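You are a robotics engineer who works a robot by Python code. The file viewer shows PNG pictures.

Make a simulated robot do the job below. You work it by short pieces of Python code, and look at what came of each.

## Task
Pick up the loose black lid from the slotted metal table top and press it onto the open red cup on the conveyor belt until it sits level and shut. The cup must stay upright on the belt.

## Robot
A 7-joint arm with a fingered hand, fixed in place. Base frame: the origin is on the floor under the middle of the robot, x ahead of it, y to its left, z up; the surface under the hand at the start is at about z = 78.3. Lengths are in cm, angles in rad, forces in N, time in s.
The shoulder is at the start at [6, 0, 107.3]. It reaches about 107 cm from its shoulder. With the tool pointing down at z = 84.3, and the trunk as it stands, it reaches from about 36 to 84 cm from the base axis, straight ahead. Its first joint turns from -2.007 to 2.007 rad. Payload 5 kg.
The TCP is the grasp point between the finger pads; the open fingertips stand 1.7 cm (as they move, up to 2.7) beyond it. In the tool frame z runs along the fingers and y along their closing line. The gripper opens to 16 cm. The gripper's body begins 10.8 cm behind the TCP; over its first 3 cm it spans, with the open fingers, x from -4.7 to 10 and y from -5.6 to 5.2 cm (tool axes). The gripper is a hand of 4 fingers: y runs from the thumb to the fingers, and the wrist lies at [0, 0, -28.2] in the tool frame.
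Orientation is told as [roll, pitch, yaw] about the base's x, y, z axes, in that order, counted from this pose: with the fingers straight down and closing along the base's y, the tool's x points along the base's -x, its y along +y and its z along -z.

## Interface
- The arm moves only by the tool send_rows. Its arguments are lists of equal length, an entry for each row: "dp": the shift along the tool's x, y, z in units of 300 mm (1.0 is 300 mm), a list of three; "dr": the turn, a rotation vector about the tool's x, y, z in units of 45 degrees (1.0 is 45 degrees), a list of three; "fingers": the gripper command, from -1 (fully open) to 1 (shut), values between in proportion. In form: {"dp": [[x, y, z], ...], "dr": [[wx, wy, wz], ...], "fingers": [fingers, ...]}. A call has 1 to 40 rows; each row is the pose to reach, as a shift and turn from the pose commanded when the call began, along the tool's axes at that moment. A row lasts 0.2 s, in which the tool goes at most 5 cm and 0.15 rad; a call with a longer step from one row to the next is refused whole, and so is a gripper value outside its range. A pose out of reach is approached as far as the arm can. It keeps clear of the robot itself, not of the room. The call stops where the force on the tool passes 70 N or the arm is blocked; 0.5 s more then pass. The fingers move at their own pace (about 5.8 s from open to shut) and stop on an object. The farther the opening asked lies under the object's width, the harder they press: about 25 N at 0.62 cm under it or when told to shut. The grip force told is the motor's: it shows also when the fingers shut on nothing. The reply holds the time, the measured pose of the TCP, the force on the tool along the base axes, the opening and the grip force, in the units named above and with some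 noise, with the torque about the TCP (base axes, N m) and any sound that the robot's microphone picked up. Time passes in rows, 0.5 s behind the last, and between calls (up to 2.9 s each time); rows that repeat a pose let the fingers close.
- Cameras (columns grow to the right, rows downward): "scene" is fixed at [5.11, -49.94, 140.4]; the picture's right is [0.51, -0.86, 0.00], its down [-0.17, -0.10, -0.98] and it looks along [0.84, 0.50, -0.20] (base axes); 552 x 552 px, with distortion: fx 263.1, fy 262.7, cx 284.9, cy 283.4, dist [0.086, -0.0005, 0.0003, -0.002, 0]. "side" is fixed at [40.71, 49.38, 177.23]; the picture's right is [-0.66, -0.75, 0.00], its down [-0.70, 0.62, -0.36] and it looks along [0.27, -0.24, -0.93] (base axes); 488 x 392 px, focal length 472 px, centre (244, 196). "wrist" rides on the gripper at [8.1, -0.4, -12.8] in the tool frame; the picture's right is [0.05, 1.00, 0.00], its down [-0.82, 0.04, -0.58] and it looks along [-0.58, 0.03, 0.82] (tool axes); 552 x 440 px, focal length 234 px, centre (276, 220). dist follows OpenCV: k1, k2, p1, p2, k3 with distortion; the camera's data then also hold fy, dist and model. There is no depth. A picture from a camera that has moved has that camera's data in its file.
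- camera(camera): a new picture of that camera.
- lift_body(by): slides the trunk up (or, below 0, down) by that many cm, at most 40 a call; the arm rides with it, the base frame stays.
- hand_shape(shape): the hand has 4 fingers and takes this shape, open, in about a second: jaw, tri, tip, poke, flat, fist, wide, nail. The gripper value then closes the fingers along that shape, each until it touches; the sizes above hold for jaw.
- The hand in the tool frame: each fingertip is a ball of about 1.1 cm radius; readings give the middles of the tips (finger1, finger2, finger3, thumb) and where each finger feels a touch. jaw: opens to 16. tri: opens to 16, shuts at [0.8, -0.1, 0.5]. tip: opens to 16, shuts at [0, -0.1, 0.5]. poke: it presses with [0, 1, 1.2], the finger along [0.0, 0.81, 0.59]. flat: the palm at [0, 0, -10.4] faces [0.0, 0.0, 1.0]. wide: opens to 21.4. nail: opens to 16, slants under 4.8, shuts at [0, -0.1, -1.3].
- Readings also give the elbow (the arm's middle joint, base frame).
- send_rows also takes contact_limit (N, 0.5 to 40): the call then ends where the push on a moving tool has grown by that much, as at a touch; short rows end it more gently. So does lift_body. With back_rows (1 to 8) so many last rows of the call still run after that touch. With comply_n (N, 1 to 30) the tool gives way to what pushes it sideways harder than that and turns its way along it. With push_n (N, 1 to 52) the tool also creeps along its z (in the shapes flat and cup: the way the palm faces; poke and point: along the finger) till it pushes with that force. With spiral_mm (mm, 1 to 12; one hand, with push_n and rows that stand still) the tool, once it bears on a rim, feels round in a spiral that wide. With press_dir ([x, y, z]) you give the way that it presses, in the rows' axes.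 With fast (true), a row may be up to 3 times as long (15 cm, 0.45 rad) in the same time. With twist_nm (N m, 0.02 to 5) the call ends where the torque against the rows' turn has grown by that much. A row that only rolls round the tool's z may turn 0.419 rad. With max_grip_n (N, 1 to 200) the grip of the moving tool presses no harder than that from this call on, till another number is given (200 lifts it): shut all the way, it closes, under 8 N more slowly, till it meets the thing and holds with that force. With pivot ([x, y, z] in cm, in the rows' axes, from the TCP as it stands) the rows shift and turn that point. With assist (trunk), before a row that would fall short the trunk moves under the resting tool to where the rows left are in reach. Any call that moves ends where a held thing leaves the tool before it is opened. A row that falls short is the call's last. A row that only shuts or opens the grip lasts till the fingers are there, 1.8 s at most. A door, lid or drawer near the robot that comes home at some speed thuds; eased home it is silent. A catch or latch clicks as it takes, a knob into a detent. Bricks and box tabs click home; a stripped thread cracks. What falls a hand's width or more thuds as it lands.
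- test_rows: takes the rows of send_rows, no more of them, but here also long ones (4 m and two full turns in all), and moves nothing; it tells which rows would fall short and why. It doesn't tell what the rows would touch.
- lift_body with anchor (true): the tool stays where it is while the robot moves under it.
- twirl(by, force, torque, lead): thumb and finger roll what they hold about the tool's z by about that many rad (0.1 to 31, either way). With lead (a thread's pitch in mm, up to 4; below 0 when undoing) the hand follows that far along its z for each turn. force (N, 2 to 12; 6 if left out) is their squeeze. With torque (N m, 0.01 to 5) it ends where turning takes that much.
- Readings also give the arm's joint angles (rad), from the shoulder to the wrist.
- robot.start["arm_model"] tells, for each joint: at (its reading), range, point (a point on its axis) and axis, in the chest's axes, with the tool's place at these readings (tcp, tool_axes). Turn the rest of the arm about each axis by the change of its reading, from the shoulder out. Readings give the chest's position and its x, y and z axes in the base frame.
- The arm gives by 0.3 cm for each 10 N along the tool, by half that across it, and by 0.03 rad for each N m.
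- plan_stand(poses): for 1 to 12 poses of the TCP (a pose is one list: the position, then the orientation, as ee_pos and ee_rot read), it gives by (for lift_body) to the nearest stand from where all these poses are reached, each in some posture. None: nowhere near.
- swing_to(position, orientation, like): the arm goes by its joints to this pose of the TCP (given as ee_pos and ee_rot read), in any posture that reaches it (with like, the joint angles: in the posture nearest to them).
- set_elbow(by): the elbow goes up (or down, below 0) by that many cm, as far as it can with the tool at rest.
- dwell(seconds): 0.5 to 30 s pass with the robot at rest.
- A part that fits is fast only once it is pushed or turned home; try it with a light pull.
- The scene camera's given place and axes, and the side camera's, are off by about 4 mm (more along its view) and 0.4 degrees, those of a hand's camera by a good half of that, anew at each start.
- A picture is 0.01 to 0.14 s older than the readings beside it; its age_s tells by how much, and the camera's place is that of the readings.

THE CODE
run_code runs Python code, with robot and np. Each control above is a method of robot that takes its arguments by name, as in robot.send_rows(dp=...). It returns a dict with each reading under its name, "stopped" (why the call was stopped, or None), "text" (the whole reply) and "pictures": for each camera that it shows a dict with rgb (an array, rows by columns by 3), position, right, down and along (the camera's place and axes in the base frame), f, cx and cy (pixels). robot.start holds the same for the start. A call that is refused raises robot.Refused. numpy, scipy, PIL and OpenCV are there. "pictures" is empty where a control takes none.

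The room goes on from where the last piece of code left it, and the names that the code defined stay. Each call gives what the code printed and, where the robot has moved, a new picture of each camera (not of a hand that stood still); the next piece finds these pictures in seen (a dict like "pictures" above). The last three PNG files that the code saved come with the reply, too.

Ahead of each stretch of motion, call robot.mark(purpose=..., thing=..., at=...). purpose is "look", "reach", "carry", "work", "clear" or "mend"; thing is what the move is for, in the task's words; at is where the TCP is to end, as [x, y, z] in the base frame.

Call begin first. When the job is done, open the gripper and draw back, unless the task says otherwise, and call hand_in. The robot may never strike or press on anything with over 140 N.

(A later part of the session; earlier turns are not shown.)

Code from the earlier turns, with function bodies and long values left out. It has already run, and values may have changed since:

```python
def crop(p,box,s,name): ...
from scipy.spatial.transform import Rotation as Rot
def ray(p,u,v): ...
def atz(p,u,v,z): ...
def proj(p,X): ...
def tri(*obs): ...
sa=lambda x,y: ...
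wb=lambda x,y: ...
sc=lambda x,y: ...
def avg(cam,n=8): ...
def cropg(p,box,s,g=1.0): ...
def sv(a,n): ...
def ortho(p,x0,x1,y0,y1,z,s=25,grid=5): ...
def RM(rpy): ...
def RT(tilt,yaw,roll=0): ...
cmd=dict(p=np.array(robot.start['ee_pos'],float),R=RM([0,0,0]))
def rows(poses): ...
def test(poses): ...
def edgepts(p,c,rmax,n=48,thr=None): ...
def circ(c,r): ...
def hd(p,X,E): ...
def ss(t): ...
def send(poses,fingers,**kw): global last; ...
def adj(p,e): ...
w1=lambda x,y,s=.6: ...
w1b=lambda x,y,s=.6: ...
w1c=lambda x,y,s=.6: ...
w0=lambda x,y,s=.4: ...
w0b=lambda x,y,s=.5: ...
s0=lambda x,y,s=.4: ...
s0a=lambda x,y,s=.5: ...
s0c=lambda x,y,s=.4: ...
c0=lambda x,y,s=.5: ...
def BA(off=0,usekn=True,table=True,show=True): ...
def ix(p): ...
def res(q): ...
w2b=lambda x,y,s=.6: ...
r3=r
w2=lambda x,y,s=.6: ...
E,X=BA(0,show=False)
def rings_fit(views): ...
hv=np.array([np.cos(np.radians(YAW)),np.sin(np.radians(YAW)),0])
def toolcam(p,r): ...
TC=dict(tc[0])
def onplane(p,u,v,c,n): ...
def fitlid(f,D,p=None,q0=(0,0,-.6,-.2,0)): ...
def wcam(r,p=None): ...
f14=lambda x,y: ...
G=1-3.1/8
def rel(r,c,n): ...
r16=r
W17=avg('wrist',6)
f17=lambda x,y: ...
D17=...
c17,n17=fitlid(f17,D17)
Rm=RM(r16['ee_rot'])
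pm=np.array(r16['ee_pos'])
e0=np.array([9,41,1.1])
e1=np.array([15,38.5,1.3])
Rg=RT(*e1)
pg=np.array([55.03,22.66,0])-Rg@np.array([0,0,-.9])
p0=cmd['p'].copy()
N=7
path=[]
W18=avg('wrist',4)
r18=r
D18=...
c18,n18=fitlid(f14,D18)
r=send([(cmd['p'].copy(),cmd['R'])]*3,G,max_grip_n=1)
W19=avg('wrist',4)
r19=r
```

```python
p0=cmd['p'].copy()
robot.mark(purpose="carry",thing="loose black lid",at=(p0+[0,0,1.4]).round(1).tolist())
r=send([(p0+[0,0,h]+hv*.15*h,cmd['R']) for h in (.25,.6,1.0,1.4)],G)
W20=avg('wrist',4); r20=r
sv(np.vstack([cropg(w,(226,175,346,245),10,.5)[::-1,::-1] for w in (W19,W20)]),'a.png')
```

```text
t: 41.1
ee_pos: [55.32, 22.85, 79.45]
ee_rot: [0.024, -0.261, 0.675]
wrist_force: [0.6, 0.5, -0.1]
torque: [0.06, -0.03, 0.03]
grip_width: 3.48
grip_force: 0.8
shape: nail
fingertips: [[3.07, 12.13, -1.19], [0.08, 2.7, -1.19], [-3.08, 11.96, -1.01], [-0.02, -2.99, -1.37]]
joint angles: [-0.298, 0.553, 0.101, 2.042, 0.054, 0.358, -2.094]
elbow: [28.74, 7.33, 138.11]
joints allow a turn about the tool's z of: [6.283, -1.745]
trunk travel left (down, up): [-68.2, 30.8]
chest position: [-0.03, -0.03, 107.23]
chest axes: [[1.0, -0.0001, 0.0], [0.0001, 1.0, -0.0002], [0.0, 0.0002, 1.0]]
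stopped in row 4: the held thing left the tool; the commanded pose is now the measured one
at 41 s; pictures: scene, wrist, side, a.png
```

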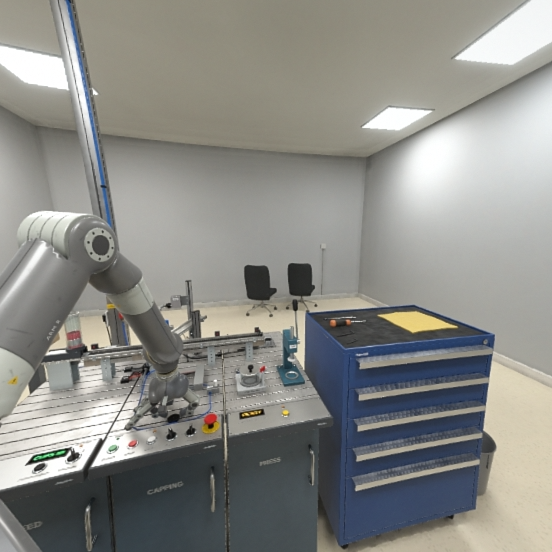

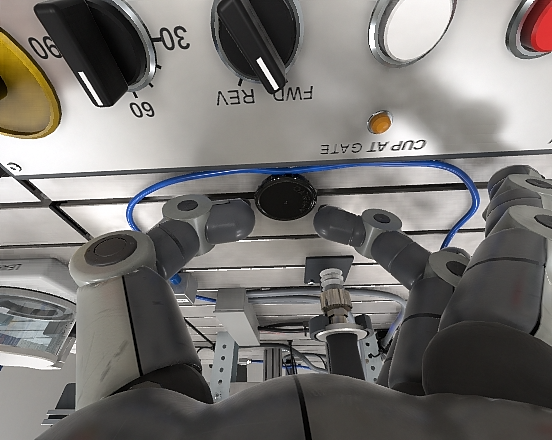

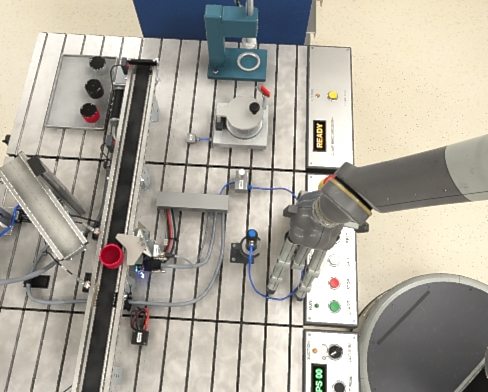

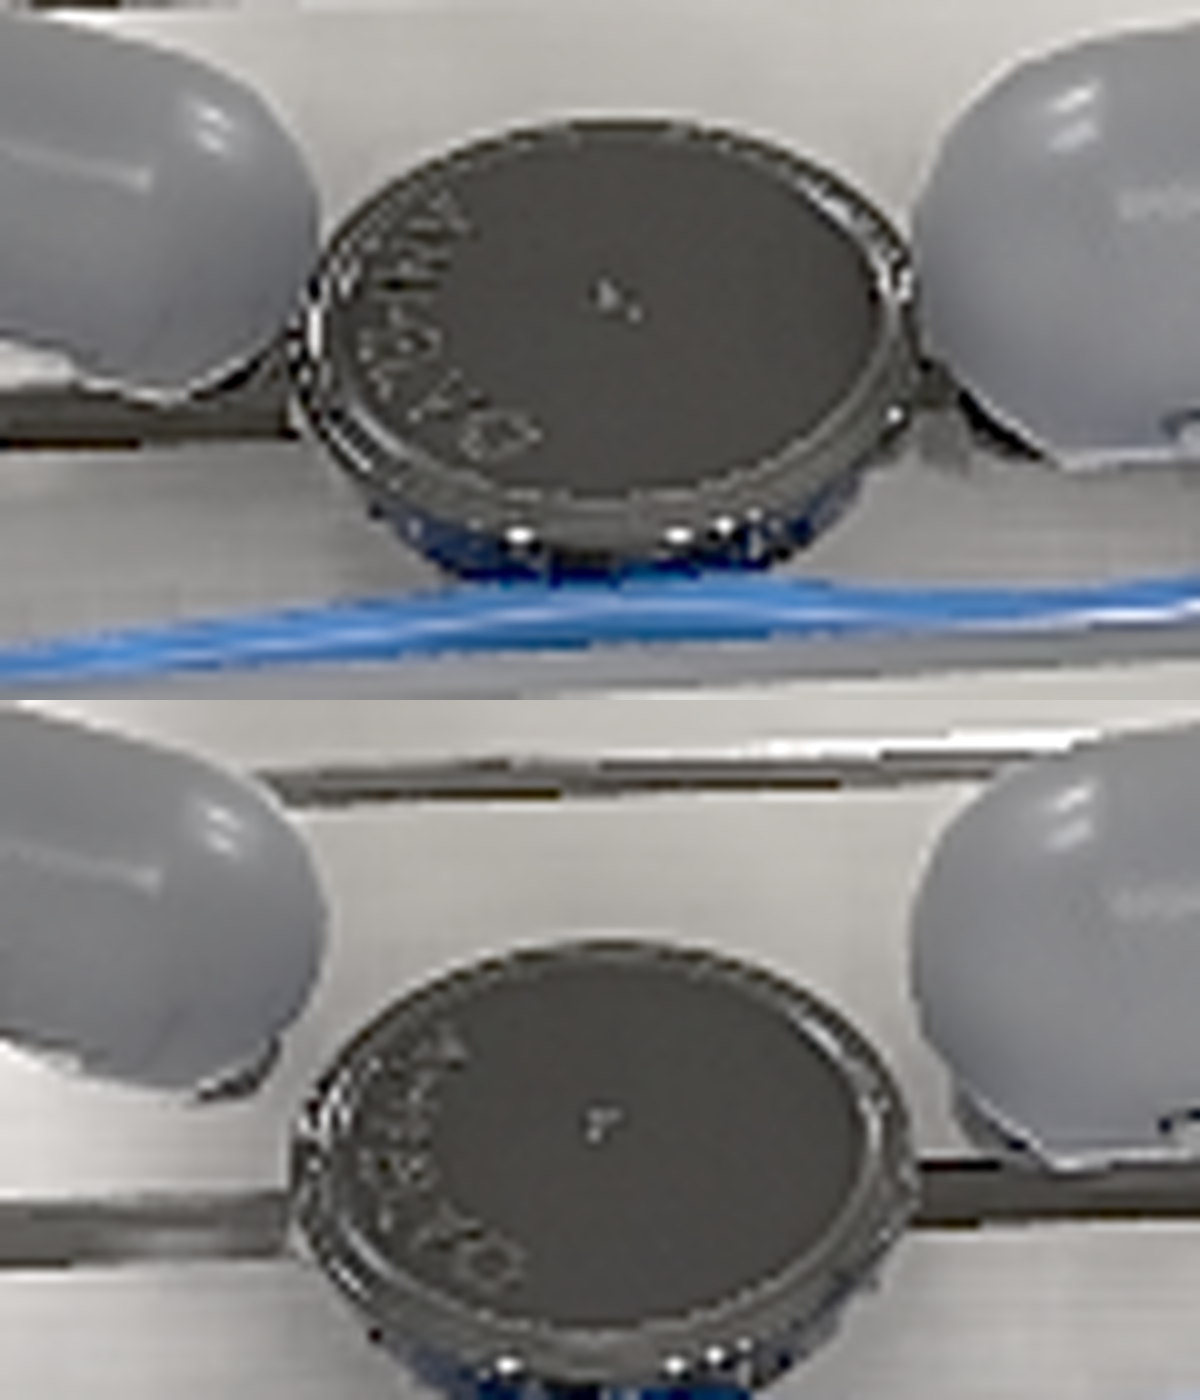

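```python
for u,v,x in ((176,206,1.5),(176,195,1.5),(150,208,1.5),(200,206,1.5),(98,256,1.6),(393,221,1.3),(393,211,1.3)):
    print((u,v),onplane(TC,u,v,np.array([x,0,0]),np.array([1.,0,0])).round(2))
nrm=np.array([np.cos(np.radians(46)),np.sin(np.radians(46)),0])
L20=atz(wcam(r20),346-603/10,245-423/10,79.05); print(L20)
for rr_ in (r18,r19,r3):
    T=np.array(rr_['ee_pos'])+RM(rr_['ee_rot'])@rr_['touch'][0]; print('panel touch',T.round(2),(T-L20)@nrm)
print(np.array(r18['ee_pos'])+RM(r18['ee_rot'])@c18)
for yaw in (34,36,38):
    R=RT(0,yaw,1.3); p=np.array([L20[0],L20[1],78.2])
    print(yaw,[(round((p+R@q-L20)@nrm,2),round((p+R@q)[2],2)) for q in ([4,12.5,-1.5],[4,10.5,-1.2],[1.5,-6.3,-1.0],[1.3,-3.6,-1.2])])
```

```text
(176, 206) [ 1.5  -5.76 -2.58]
(176, 195) [ 1.5  -6.14 -1.48]
(150, 208) [ 1.5  -6.93 -2.87]
(200, 206) [ 1.5  -4.58 -2.48]
(98, 256) [ 1.6  -7.27 -6.37]
(393, 221) [ 1.3   5.37 -2.76]
(393, 211) [ 1.3   5.77 -1.78]
[55.21284393 22.75526322 79.05      ]
panel touch [44.27 29.96 79.03] -2.4189473155997376
panel touch [44.45 29.92 78.95] -2.328105369672479
panel touch [51.94 21.86 79.15] -2.919037562225709
[55.17407577 22.77059565 79.02815477]
34 [(np.float64(-1.32), np.float64(79.98)), (np.float64(-1.74), np.float64(79.64)), (np.float64(-2.78), np.float64(79.06)), (np.float64(-2.03), np.float64(79.32))]
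36 [(np.float64(-1.78), np.float64(79.98)), (np.float64(-2.12), np.float64(79.64)), (np.float64(-2.57), np.float64(79.06)), (np.float64(-1.91), np.float64(79.32))]
38 [(np.float64(-2.23), np.float64(79.98)), (np.float64(-2.5), np.float64(79.64)), (np.float64(-2.37), np.float64(79.06)), (np.float64(-1.79), np.float64(79.32))]
at 41 s; pictures: none, as the robot has not moved
```

```python
cmd['p']=np.array(r20['ee_pos'],float); cmd['R']=RM(r20['ee_rot'])
e0=np.degrees([-r20['ee_rot'][1],r20['ee_rot'][2],r20['ee_rot'][0]]); e1=np.array([0,36.5,1.2]); Rg=RT(*e1)
pg=np.array([55.14,22.70,0])-Rg@np.array([0,-.1,-.9]); pg[2]=78.1
p0=cmd['p'].copy(); N=10; path=[]
for i in range(1,N+1):
    t=i/N; a=ss(t/.6); p=p0+(pg-p0)*a; p[2]=p0[2]+(pg[2]-p0[2])*ss((t-.3)/.7)
    path.append((p,RT(*(e0+(e1-e0)*a))))
robot.mark(purpose="mend",thing="loose black lid",at=pg.round(1).tolist())
r=send(path,1-4.75/8,contact_limit=4,max_grip_n=5)
W21=avg('wrist',4); r21=r
sv(cropg(W21,(236,175,336,245),14,.4)[::-1,::-1].copy(),'a.png')
```

```text
t: 43.4
ee_pos: [55.02, 22.73, 78.22]
ee_rot: [0.017, 0.002, 0.637]
wrist_force: [0.1, 0.0, 3.2]
torque: [-0.04, -0.02, -0.01]
grip_width: 4.83
grip_force: 0.1
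shape: nail
fingertips: [[2.97, 12.33, -1.45], [0.02, 3.38, -1.17], [-2.97, 12.1, -1.24], [0.01, -3.57, -1.35]]
touch: [-, -, -, [-0.05, -3.68, -0.17]]
joint angles: [-0.45, 0.67, -0.031, 1.817, -0.138, 0.768, -2.03]
elbow: [30.31, 11.68, 135.21]
joints allow a turn about the tool's z of: [6.283, -1.571]
trunk travel left (down, up): [-68.2, 30.8]
chest position: [-0.04, -0.04, 107.24]
chest axes: [[1.0, 0.0, 0.0001], [0.0, 1.0, -0.0001], [-0.0001, 0.0001, 1.0]]
at 43 s; pictures: scene, wrist, side, a.png
```

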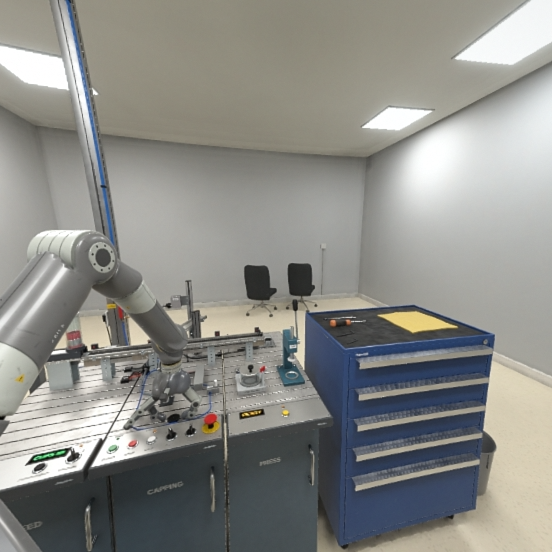

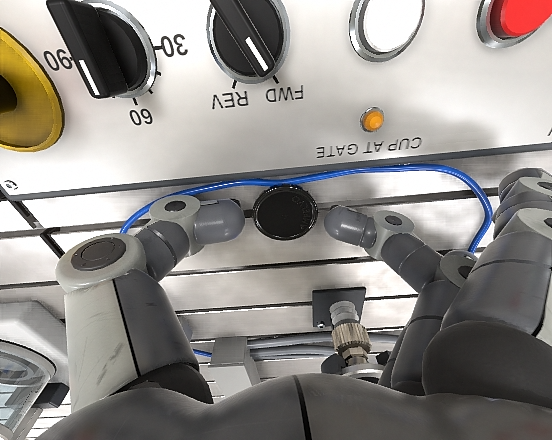

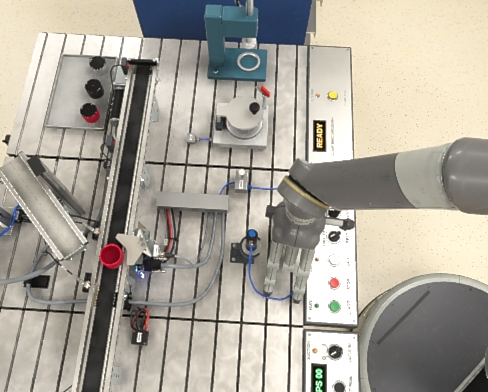

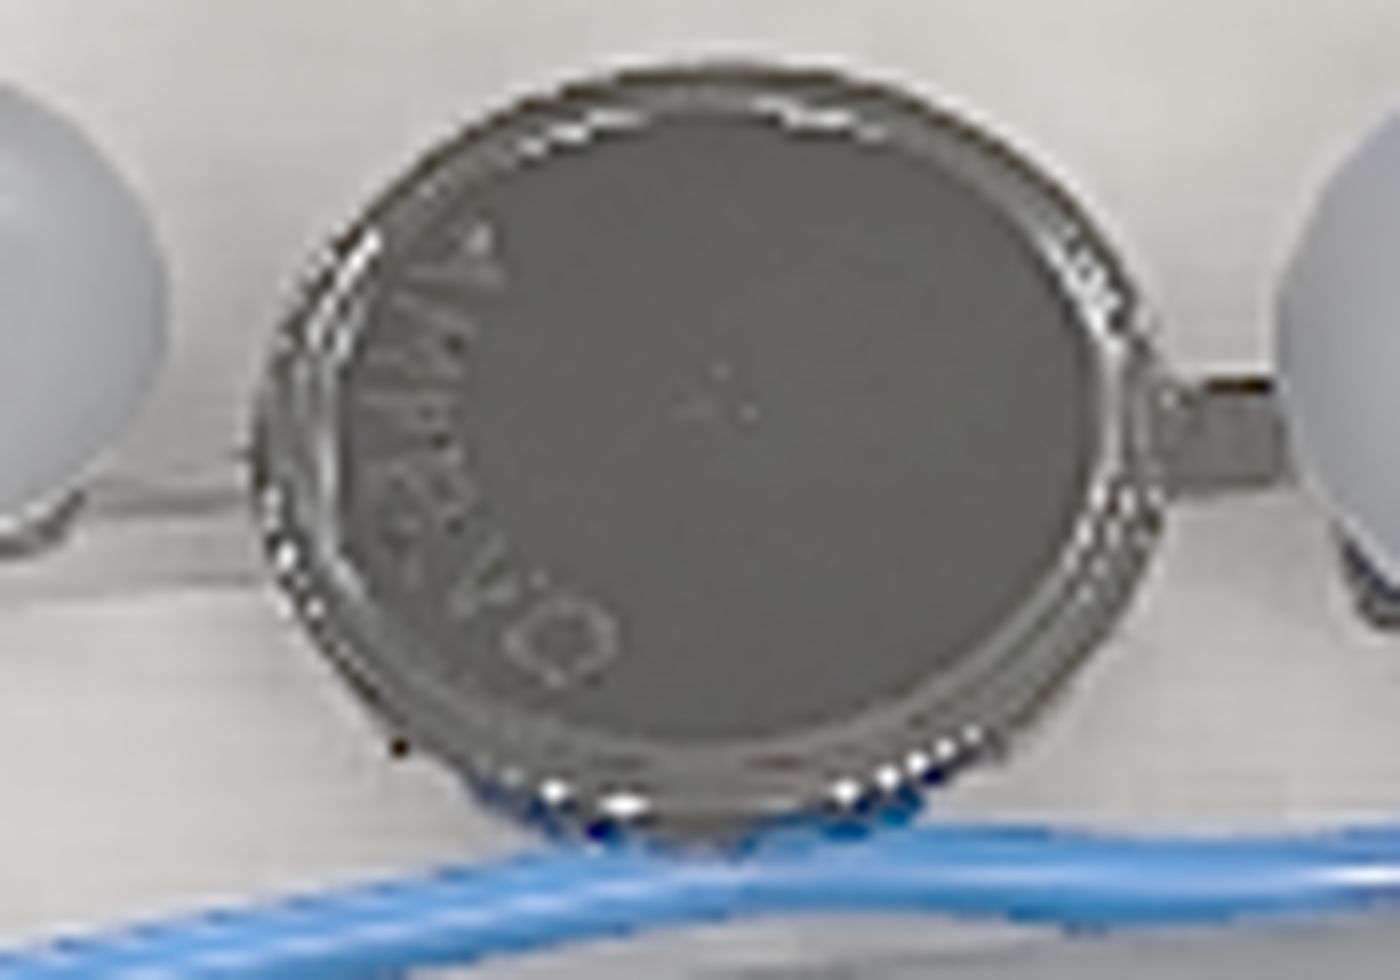

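```python
D21=dict(dot=[(718,398)],inner=[(322,440),(340,575),(420,672),(550,735),(700,752),(850,730),(970,668),(1080,535),(1112,410),(1085,290),(980,180),(820,120),(600,125),(530,148),(350,280)],
 top=[(255,450),(283,555),(312,608),(555,792),(622,805),(845,792),(917,762),(975,738),(1135,545),(1168,420),(330,250),(480,120),(720,58),(950,115),(1090,235)],
 fb=[(398,755),(1000,765)])
c21,n21=fitlid(f14,D21,q0=(0,0,-.9,0,0))
p1=cmd['p']+[0,0,-.08]
r=send([(p1,RT(0,36.5,.4))],1-4.75/8)
```

```text
c [-0.05 -0.06 -0.79] n [-0.009  0.019 -1.   ] sd [0.038 0.01  0.06  0.012 0.013] rms 0.032
t: 43.9
ee_pos: [55.02, 22.73, 78.22]
ee_rot: [0.008, 0.002, 0.638]
wrist_force: [-0.7, -0.3, 2.7]
torque: [-0.05, -0.06, -0.01]
grip_width: 4.84
grip_force: 0.1
shape: nail
fingertips: [[2.97, 12.33, -1.45], [0.02, 3.38, -1.17], [-2.97, 12.1, -1.24], [0.01, -3.57, -1.35]]
touch: [-, [-0.31, 2.74, -0.08], -, [-0.27, -3.42, -0.28]]
joint angles: [-0.463, 0.67, -0.04, 1.819, -0.145, 0.764, -2.018]
elbow: [30.29, 11.89, 134.95]
joints allow a turn about the tool's z of: [6.283, -1.571]
trunk travel left (down, up): [-68.2, 30.8]
chest position: [-0.05, -0.04, 107.24]
chest axes: [[1.0, 0.0, 0.0002], [0.0, 1.0, -0.0001], [-0.0002, 0.0001, 1.0]]
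at 44 s; pictures: scene, wrist, side
```

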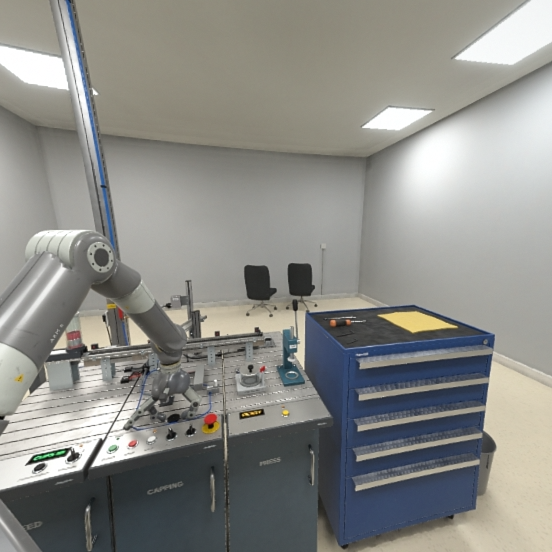

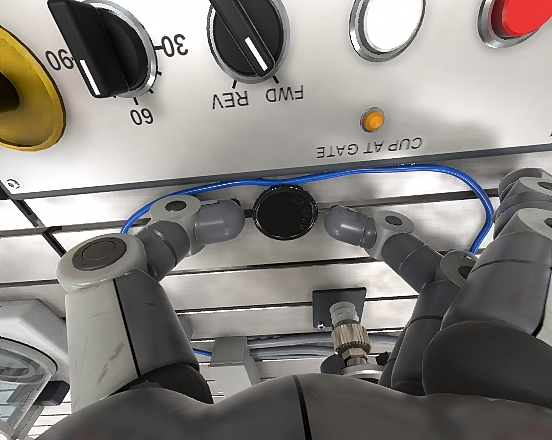

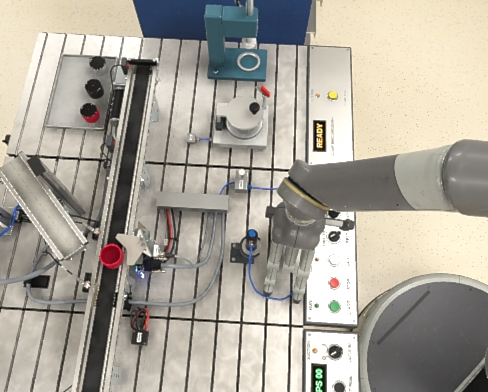

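```python
G=1-2.9/8
p1=cmd['p']+[0,0,-.15]
r=send([(p1,cmd['R'])]*3,G,max_grip_n=5)
W22=avg('wrist',4); r22=r
sv(cropg(W22,(236,175,336,245),14,.4)[::-1,::-1].copy(),'a.png')
```

```text
t: 44.9
ee_pos: [55.01, 22.93, 78.06]
ee_rot: [0.008, 0.0, 0.638]
wrist_force: [0.2, 0.1, 5.4]
mean force: [0.33, -0.24, 5.99]
torque: [0.12, 0.03, 0.01]
grip_width: 3.76
grip_force: 4.5
shape: nail
fingertips: [[3.08, 12.02, -1.09], [0.02, 2.96, -1.36], [-2.95, 12.07, -1.12], [-0.04, -2.98, -1.55]]
touch: [[2.99, 12.01, -0.07], [0.11, 2.07, -1.13], [-2.89, 11.9, -0.17], [-0.02, -2.49, -0.56]]
joint angles: [-0.464, 0.672, -0.04, 1.817, -0.145, 0.761, -2.012]
elbow: [30.29, 11.89, 134.95]
joints allow a turn about the tool's z of: [6.283, -1.571]
trunk travel left (down, up): [-68.2, 30.8]
chest position: [-0.05, -0.04, 107.23]
chest axes: [[1.0, 0.0001, 0.0002], [-0.0001, 1.0, -0.0001], [-0.0002, 0.0001, 1.0]]
at 45 s; pictures: scene, wrist, side, a.png
```

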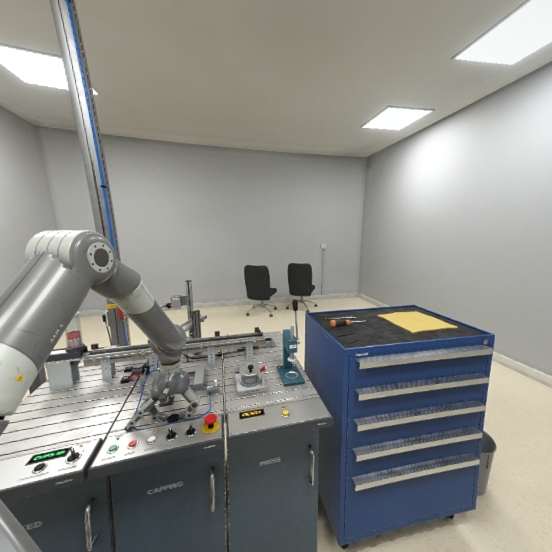

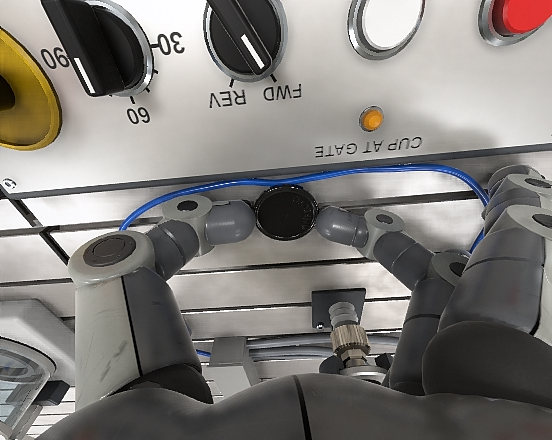

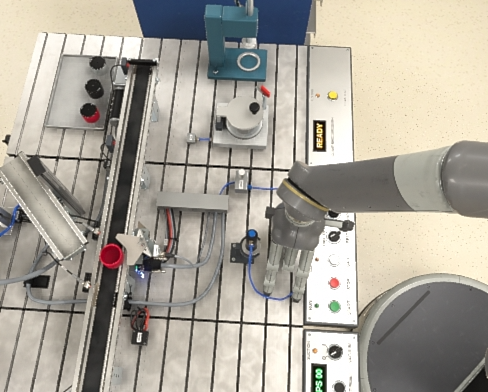

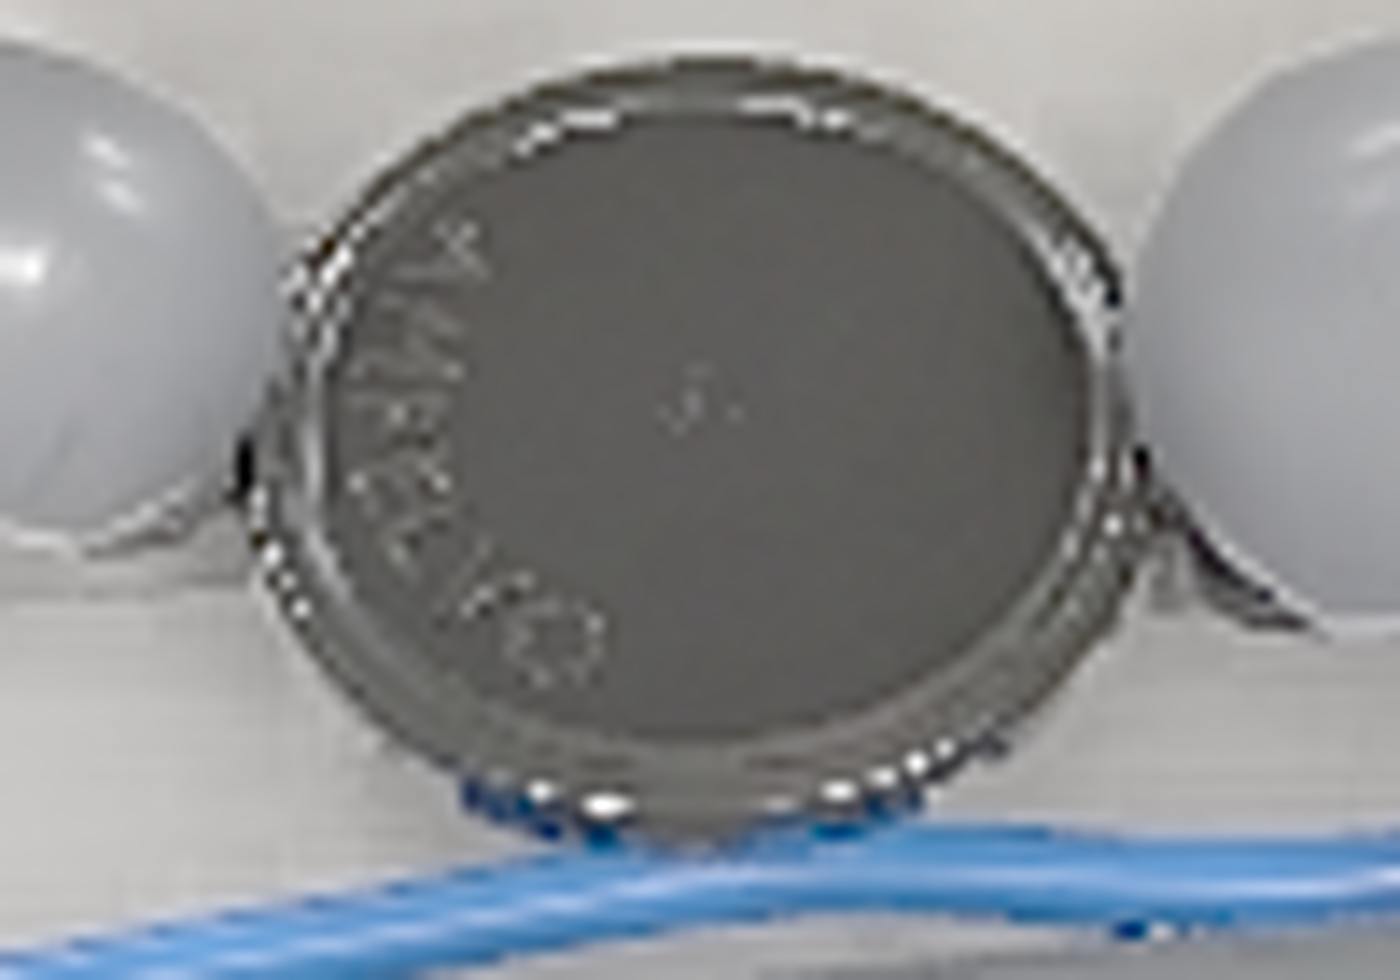

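```python
p0=cmd['p'].copy()
robot.mark(purpose="carry",thing="loose black lid",at=(p0+[0,0,1.5]).round(1).tolist())
r=send([(p0+[0,0,h]+nrm*.3*h,cmd['R']) for h in (.35,.75,1.15,1.5)],G)
W23=avg('wrist',4); r23=r
sv(cropg(W23,(236,175,336,245),14,.4)[::-1,::-1].copy(),'a.png')
```

```text
t: 46.2
ee_pos: [55.44, 23.22, 79.34]
ee_rot: [0.01, 0.002, 0.638]
wrist_force: [0.1, 0.7, -0.3]
torque: [0.02, 0.01, 0.0]
grip_width: 3.21
grip_force: 5.1
shape: nail
fingertips: [[3.11, 10.1, 0.15], [0.0, 2.62, -1.16], [-2.9, 10.02, 0.16], [-0.02, -2.81, -1.39]]
touch: [-, [0.25, 1.99, -0.3], -, [0.14, -1.92, -0.54]]
joint angles: [-0.463, 0.654, -0.038, 1.805, -0.159, 0.801, -2.021]
elbow: [29.86, 11.81, 135.74]
joints allow a turn about the tool's z of: [6.283, -1.571]
trunk travel left (down, up): [-68.2, 30.8]
chest position: [-0.02, -0.03, 107.23]
chest axes: [[1.0, -0.0001, -0.0001], [0.0001, 1.0, -0.0002], [0.0001, 0.0002, 1.0]]
at 46 s; pictures: scene, wrist, side, a.png
```

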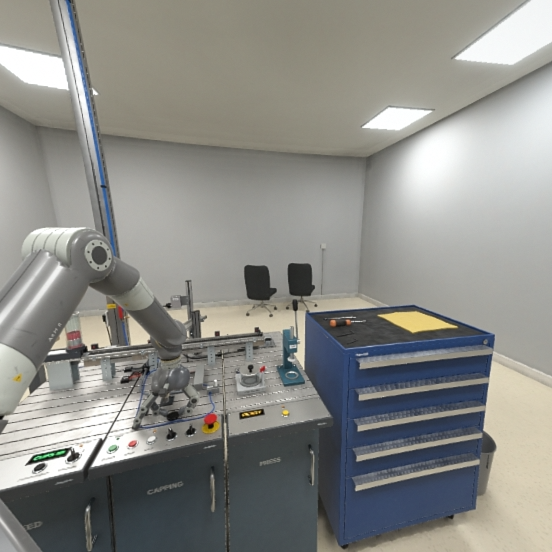

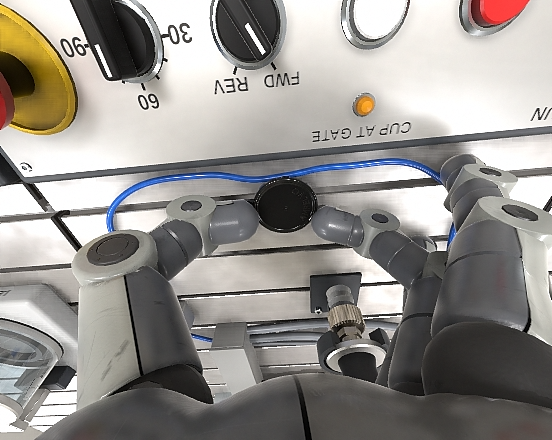

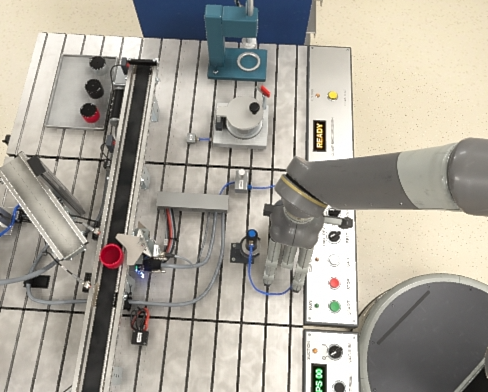

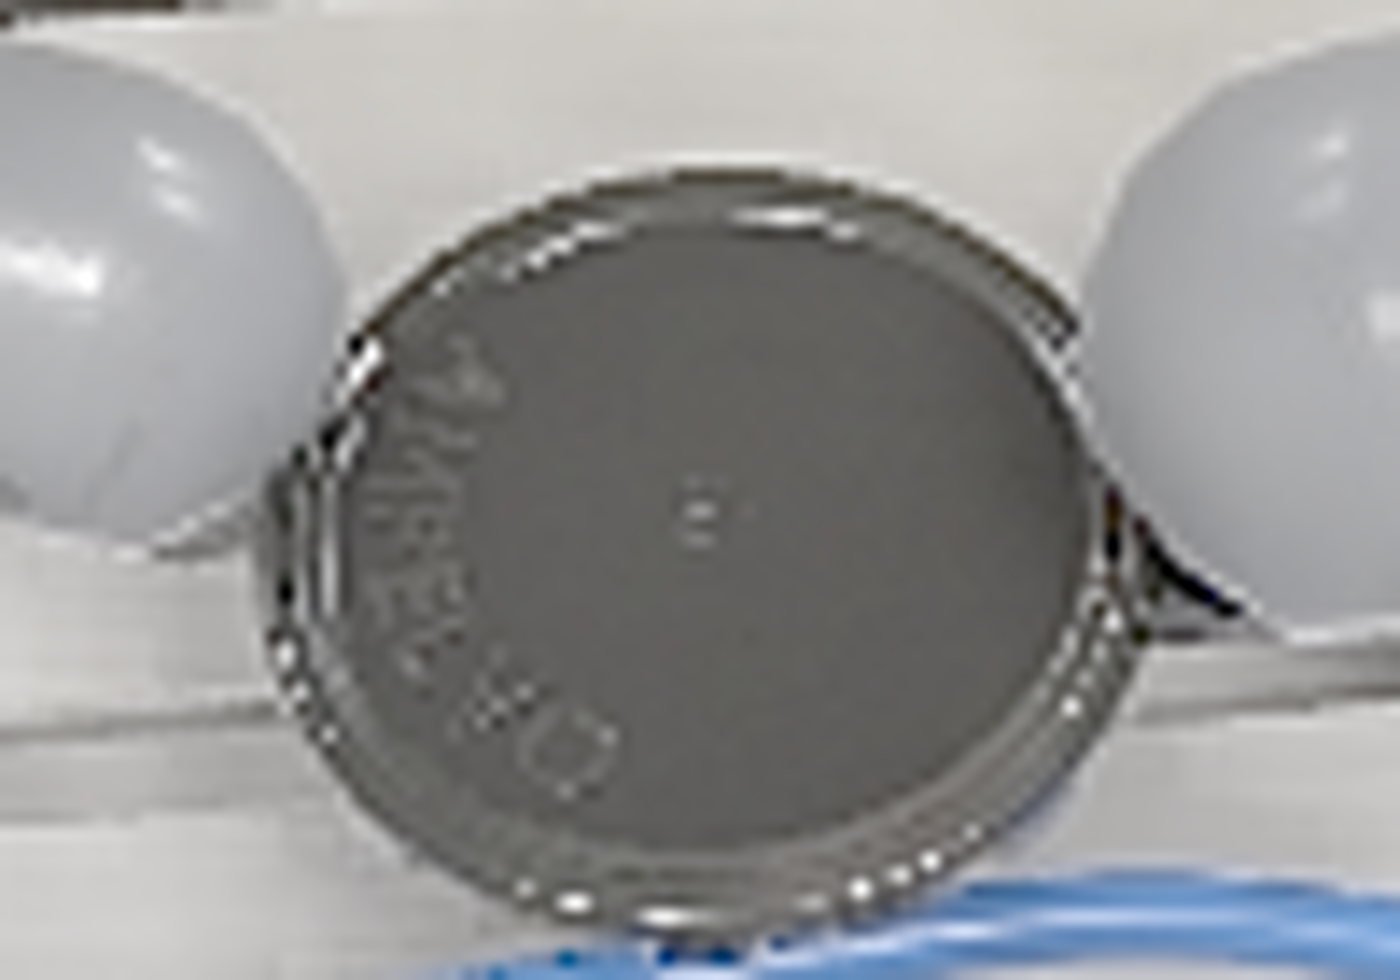

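```python
D23=dict(dot=[(700,515)],inner=[(325,560),(345,690),(450,795),(570,845),(700,860),(850,830),(970,755),(1065,645),(1100,540),(1050,370),(840,232),(780,217),(590,230),(540,255),(348,440)],
 top=[(260,560),(283,655),(328,735),(527,887),(572,902),(670,917),(860,890),(932,860),(1075,770),(1145,630),(370,330),(500,220),(720,165),(900,200),(1050,300)])
c23,n23=fitlid(f14,D23,q0=(0,0,-.5,0,0)); rel(r23,c23,n23)
r=robot.dwell(seconds=1.5); print(r['text'])
W24=avg('wrist',4); r24=r
sv(np.vstack([cropg(w,(226,170,346,245),10,.5)[::-1,::-1] for w in (W23,W24)]),'a.png')
```

```text
c [ 0.17 -0.05 -0.26] n [-0.015  0.037 -0.999] sd [0.048 0.012 0.083 0.015 0.016] rms 0.036
height 0.11 radius 2.03
height 0.21 radius 1.88
height 1.0 radius 2.64
height 1.03 radius 2.81
t: 47.7
ee_pos: [55.43, 23.23, 79.34]
ee_rot: [0.01, 0.002, 0.638]
wrist_force: [-0.5, -0.2, 0.0]
mean force: [-0.12, -0.07, 0.21]
torque: [0.04, -0.01, 0.0]
grip_width: 3.21
grip_force: 4.6
shape: nail
fingertips: [[3.11, 10.1, 0.15], [0.0, 2.62, -1.16], [-2.9, 10.02, 0.16], [-0.02, -2.81, -1.39]]
touch: [-, [0.24, 2.07, -0.31], -, [0.12, -2.0, -0.5]]
joint angles: [-0.464, 0.654, -0.038, 1.803, -0.159, 0.801, -2.021]
elbow: [29.86, 11.81, 135.74]
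trunk travel left (down, up): [-68.2, 30.8]
chest position: [-0.02, -0.03, 107.23]
chest axes: [[1.0, 0.0, -0.0001], [0.0, 1.0, -0.0002], [0.0001, 0.0002, 1.0]]
at 48 s; pictures: scene, wrist, side, a.png
```

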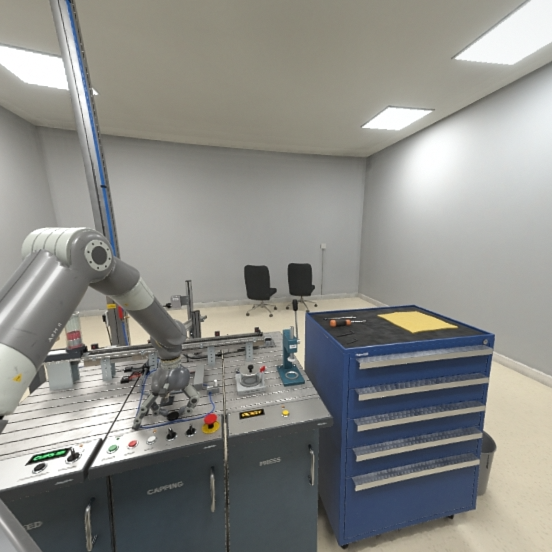

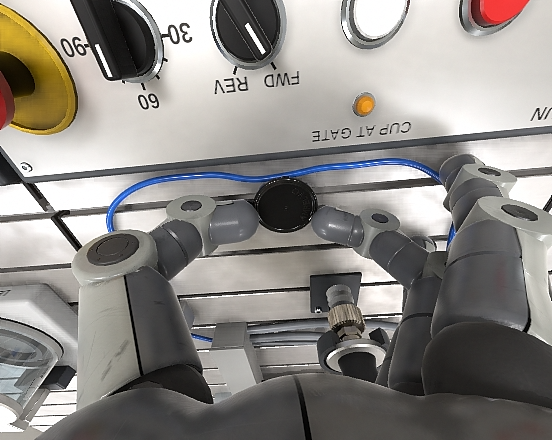

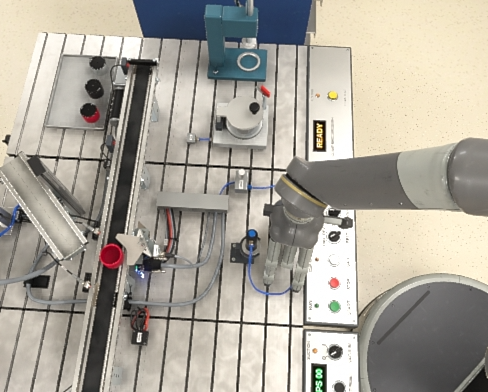

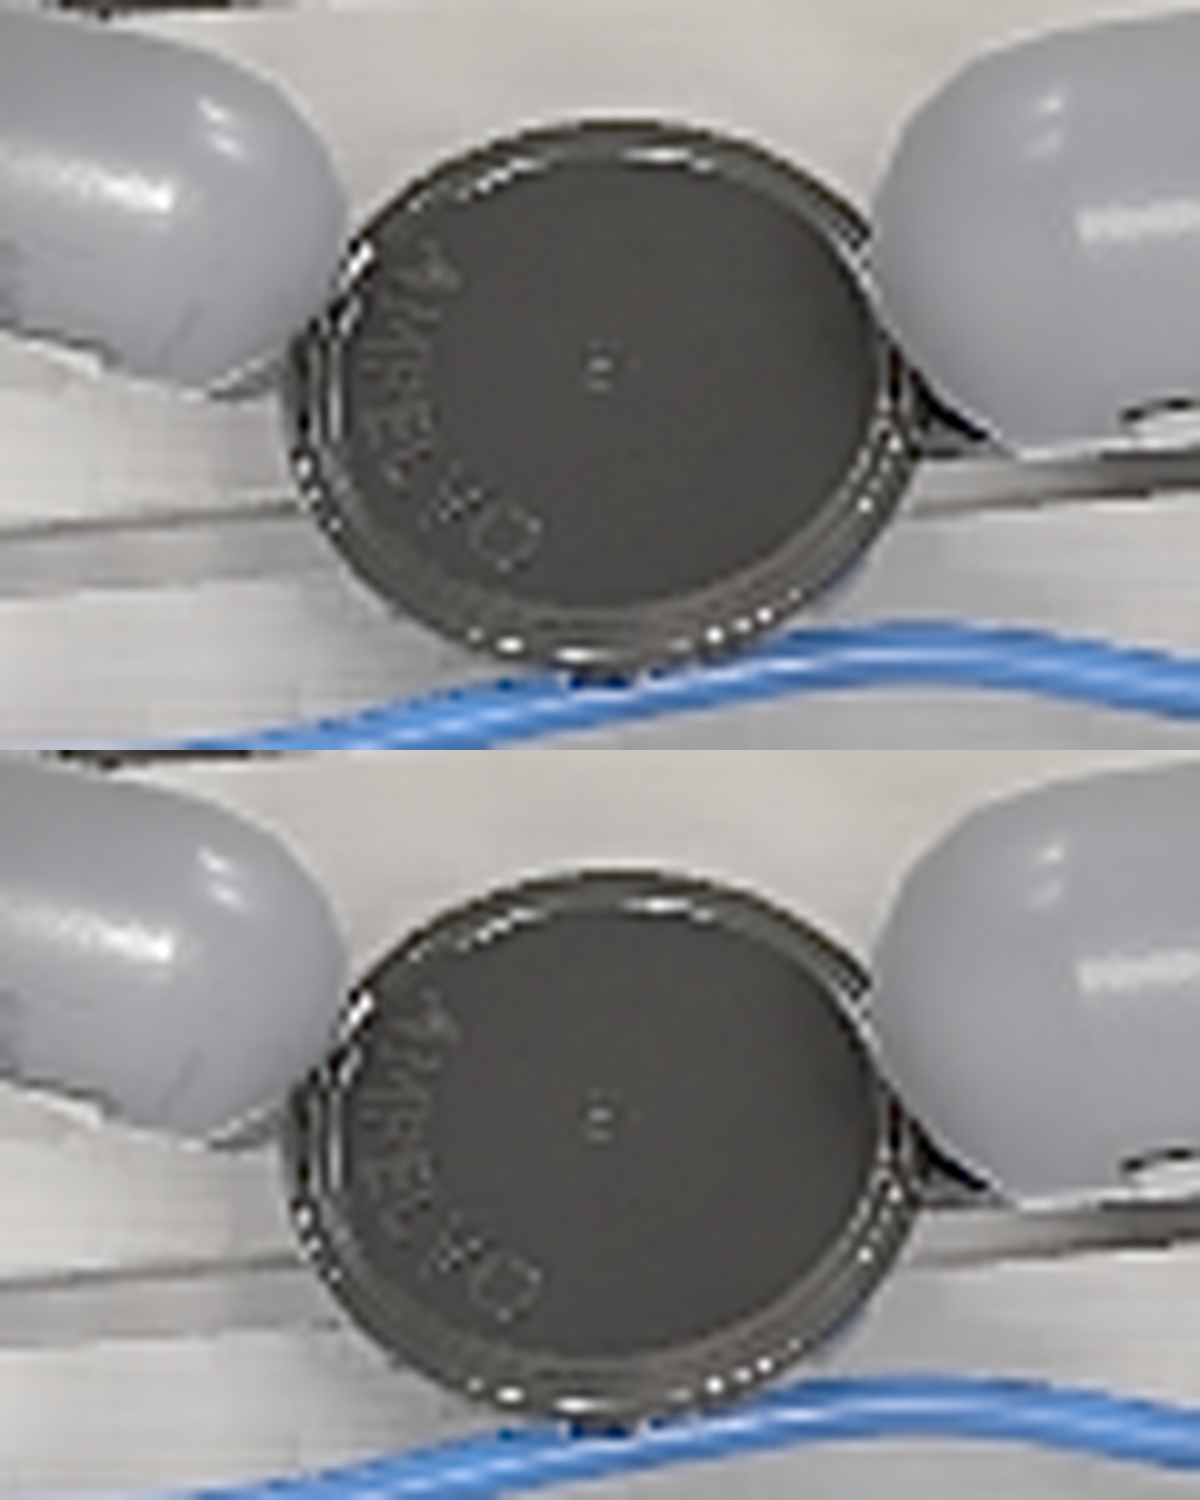

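```python
cup=X['cup'].copy()
robot.mark(purpose="carry",thing="loose black lid",at=[72.8,53.4,98.3])
r=robot.lift_body(by=14); print(r['text']); r25=r
cmd['p']=np.array(r['ee_pos'],float)
az=np.arctan2(cup[1],cup[0]-6); rad=np.array([np.cos(az),np.sin(az),0]); tan=np.array([-np.sin(az),np.cos(az),0])
def RL(t,yaw): return Rot.from_rotvec(-np.radians(t)*tan).as_matrix()@RT(0,yaw)
for t in (14.5,15,15.5,16,17):
    print(t,test([([60,32,99],RL(t/2,33)),([cup[0]+.2,cup[1]+.2,98.3],RL(t,29)),([cup[0]+.2,cup[1]+.2,93.1],RL(t,29))]))
```

```text
t: 49.9
ee_pos: [55.3, 23.17, 93.31]
ee_rot: [0.01, 0.002, 0.638]
wrist_force: [-0.2, 0.4, 0.3]
torque: [-0.01, -0.02, 0.0]
grip_width: 3.21
grip_force: 5.5
shape: nail
fingertips: [[2.95, 9.99, 0.15], [0.0, 2.62, -1.16], [-2.9, 10.02, 0.16], [-0.02, -2.81, -1.39]]
touch: [-, [0.33, 1.98, -0.28], -, [0.1, -2.01, -0.48]]
joint angles: [-0.476, 0.656, -0.054, 1.803, -0.143, 0.799, -2.032]
elbow: [29.89, 11.87, 149.45]
trunk travel left (down, up): [-82.2, 16.8]
chest position: [-0.08, 0.03, 121.21]
chest axes: [[1.0, 0.0, 0.0], [0.0, 1.0, -0.0001], [0.0, 0.0001, 1.0]]
14.5 would fall short: row 2, 3 (row 2: the arm is stretched; short by 0.7 cm and 0.0 rad; no clear posture reaches the last pose from here; it does with the tool turned by [0.122, -0.227, -0.017] rad about the base axes; with assist the robot looks for a place from which the rows are in reach)
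fingertips at the last pose, as now bent (base frame): [[65.7, 60.9, 92.6], [71.6, 55.6, 94.4], [70.8, 63.7, 94.1], [74.2, 50.9, 94.4]]
15 would fall short: row 2 (row 2: the arm is stretched; short by 0.4 cm and 0.0 rad; another posture of the arm reaches the last pose; with assist the robot looks for a place from which the rows are in reach)
fingertips at the last pose, as now bent (base frame): [[65.7, 60.9, 92.6], [71.6, 55.6, 94.4], [70.8, 63.7, 94.1], [74.2, 50.9, 94.4]]
15.5 every row is in reach
fingertips at the last pose, as now bent (base frame): [[65.7, 60.9, 92.6], [71.6, 55.6, 94.4], [70.8, 63.7, 94.2], [74.2, 50.9, 94.4]]
16 every row is in reach
fingertips at the last pose, as now bent (base frame): [[65.7, 60.9, 92.6], [71.6, 55.6, 94.4], [70.8, 63.7, 94.2], [74.2, 50.9, 94.4]]
17 every row is in reach
fingertips at the last pose, as now bent (base frame): [[65.7, 60.9, 92.6], [71.6, 55.6, 94.4], [70.8, 63.7, 94.3], [74.2, 50.9, 94.4]]
at 50 s; pictures: scene, wrist, side
```

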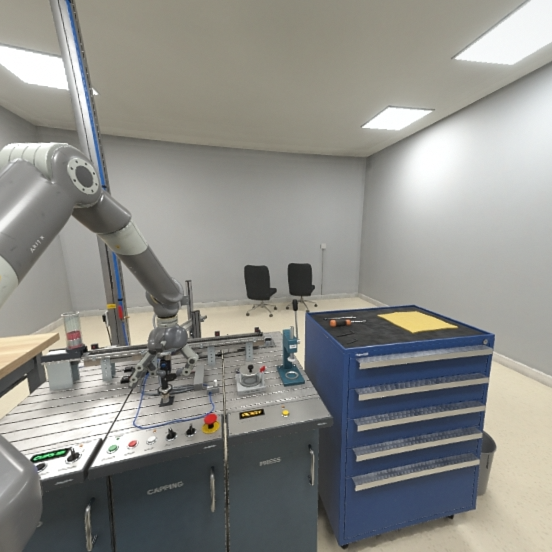

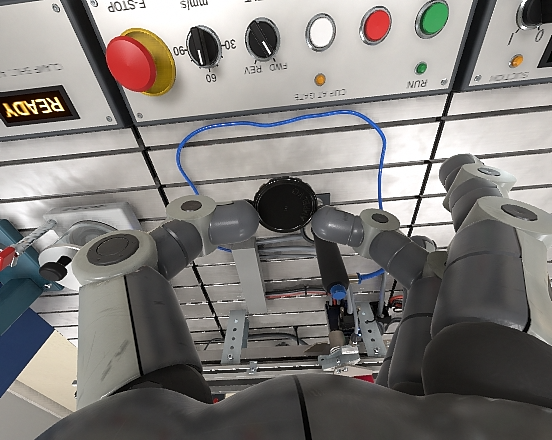

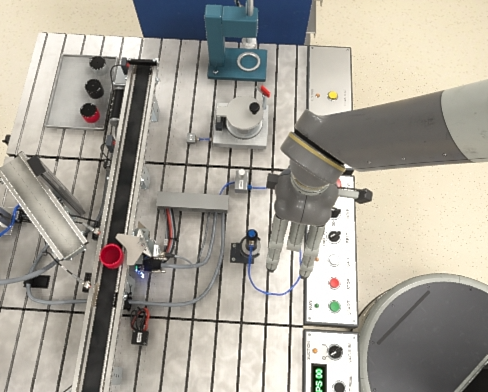

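```python
cL=np.array([.2,-.05,-.35])
Rc=RL(16.5,29); P0=cmd['p'].copy(); P3=np.array([cup[0],cup[1],98.6])-Rc@cL
P1=P0+[0,0,8.5]; P2=np.array([64,39,101.5])
N=18; path=[]
from scipy.spatial.transform import Slerp
sl=Slerp([0,1],Rot.from_matrix([cmd['R'],Rc]))
for i in range(1,N+1):
    s=ss(i/N); p=(1-s)**3*P0+3*(1-s)**2*s*P1+3*(1-s)*s*s*P2+s**3*P3
    path.append((p,sl(ss(s/.9)).as_matrix()))
pts=[[3,10,.15],[-3,10,.15],[0,0,.4],[-2,0,0],[0,2.7,-1.2],[0,5,-2.5],[0,-3,-1.4],[10,0,-10.8]]
md=min(np.hypot(max(0,np.linalg.norm((p+R@q)[:2]-[58.57,31.58])-1.2),max(0,(p+R@q)[2]-93.9)) for p,R in path for q in pts)
print(md,max(np.linalg.norm(path[i+1][0]-path[i][0]) for i in range(N-1)),test(path))
assert md>2.8
r=send(path,G)
W26=avg('wrist',6); r26=r
sv(cropg(W26,(226,100,346,245),8,.7)[::-1,::-1].copy(),'a.png')
```

```text
5.439789529153279 3.700074984421588 every row is in reach
fingertips at the last pose, as now bent (base frame): [[65.8, 60.9, 97.8], [71.6, 55.6, 99.7], [70.8, 63.7, 99.5], [74.2, 50.9, 99.6]]
t: 54.0
ee_pos: [73.2, 53.53, 98.41]
ee_rot: [0.047, -0.279, 0.501]
wrist_force: [0.8, 0.3, 0.6]
torque: [0.0, 0.0, 0.01]
grip_width: 3.24
grip_force: 4.8
shape: nail
fingertips: [[2.95, 9.99, 0.15], [0.0, 2.62, -1.16], [-2.9, 10.02, 0.16], [-0.02, -2.81, -1.39]]
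touch: [-, [0.39, 1.95, -0.15], -, [0.12, -2.04, -0.53]]
joint angles: [-0.695, 1.326, -0.11, 0.38, -0.274, 1.363, -1.812]
elbow: [35.82, 24.17, 126.64]
joints allow a turn about the tool's z of: [4.887, -1.222]
trunk travel left (down, up): [-82.2, 16.8]
chest position: [0.05, 0.07, 121.12]
chest axes: [[1.0, 0.0, -0.0002], [0.0, 1.0, -0.0004], [0.0002, 0.0004, 1.0]]
at 54 s; pictures: scene, wrist, side, a.png
```

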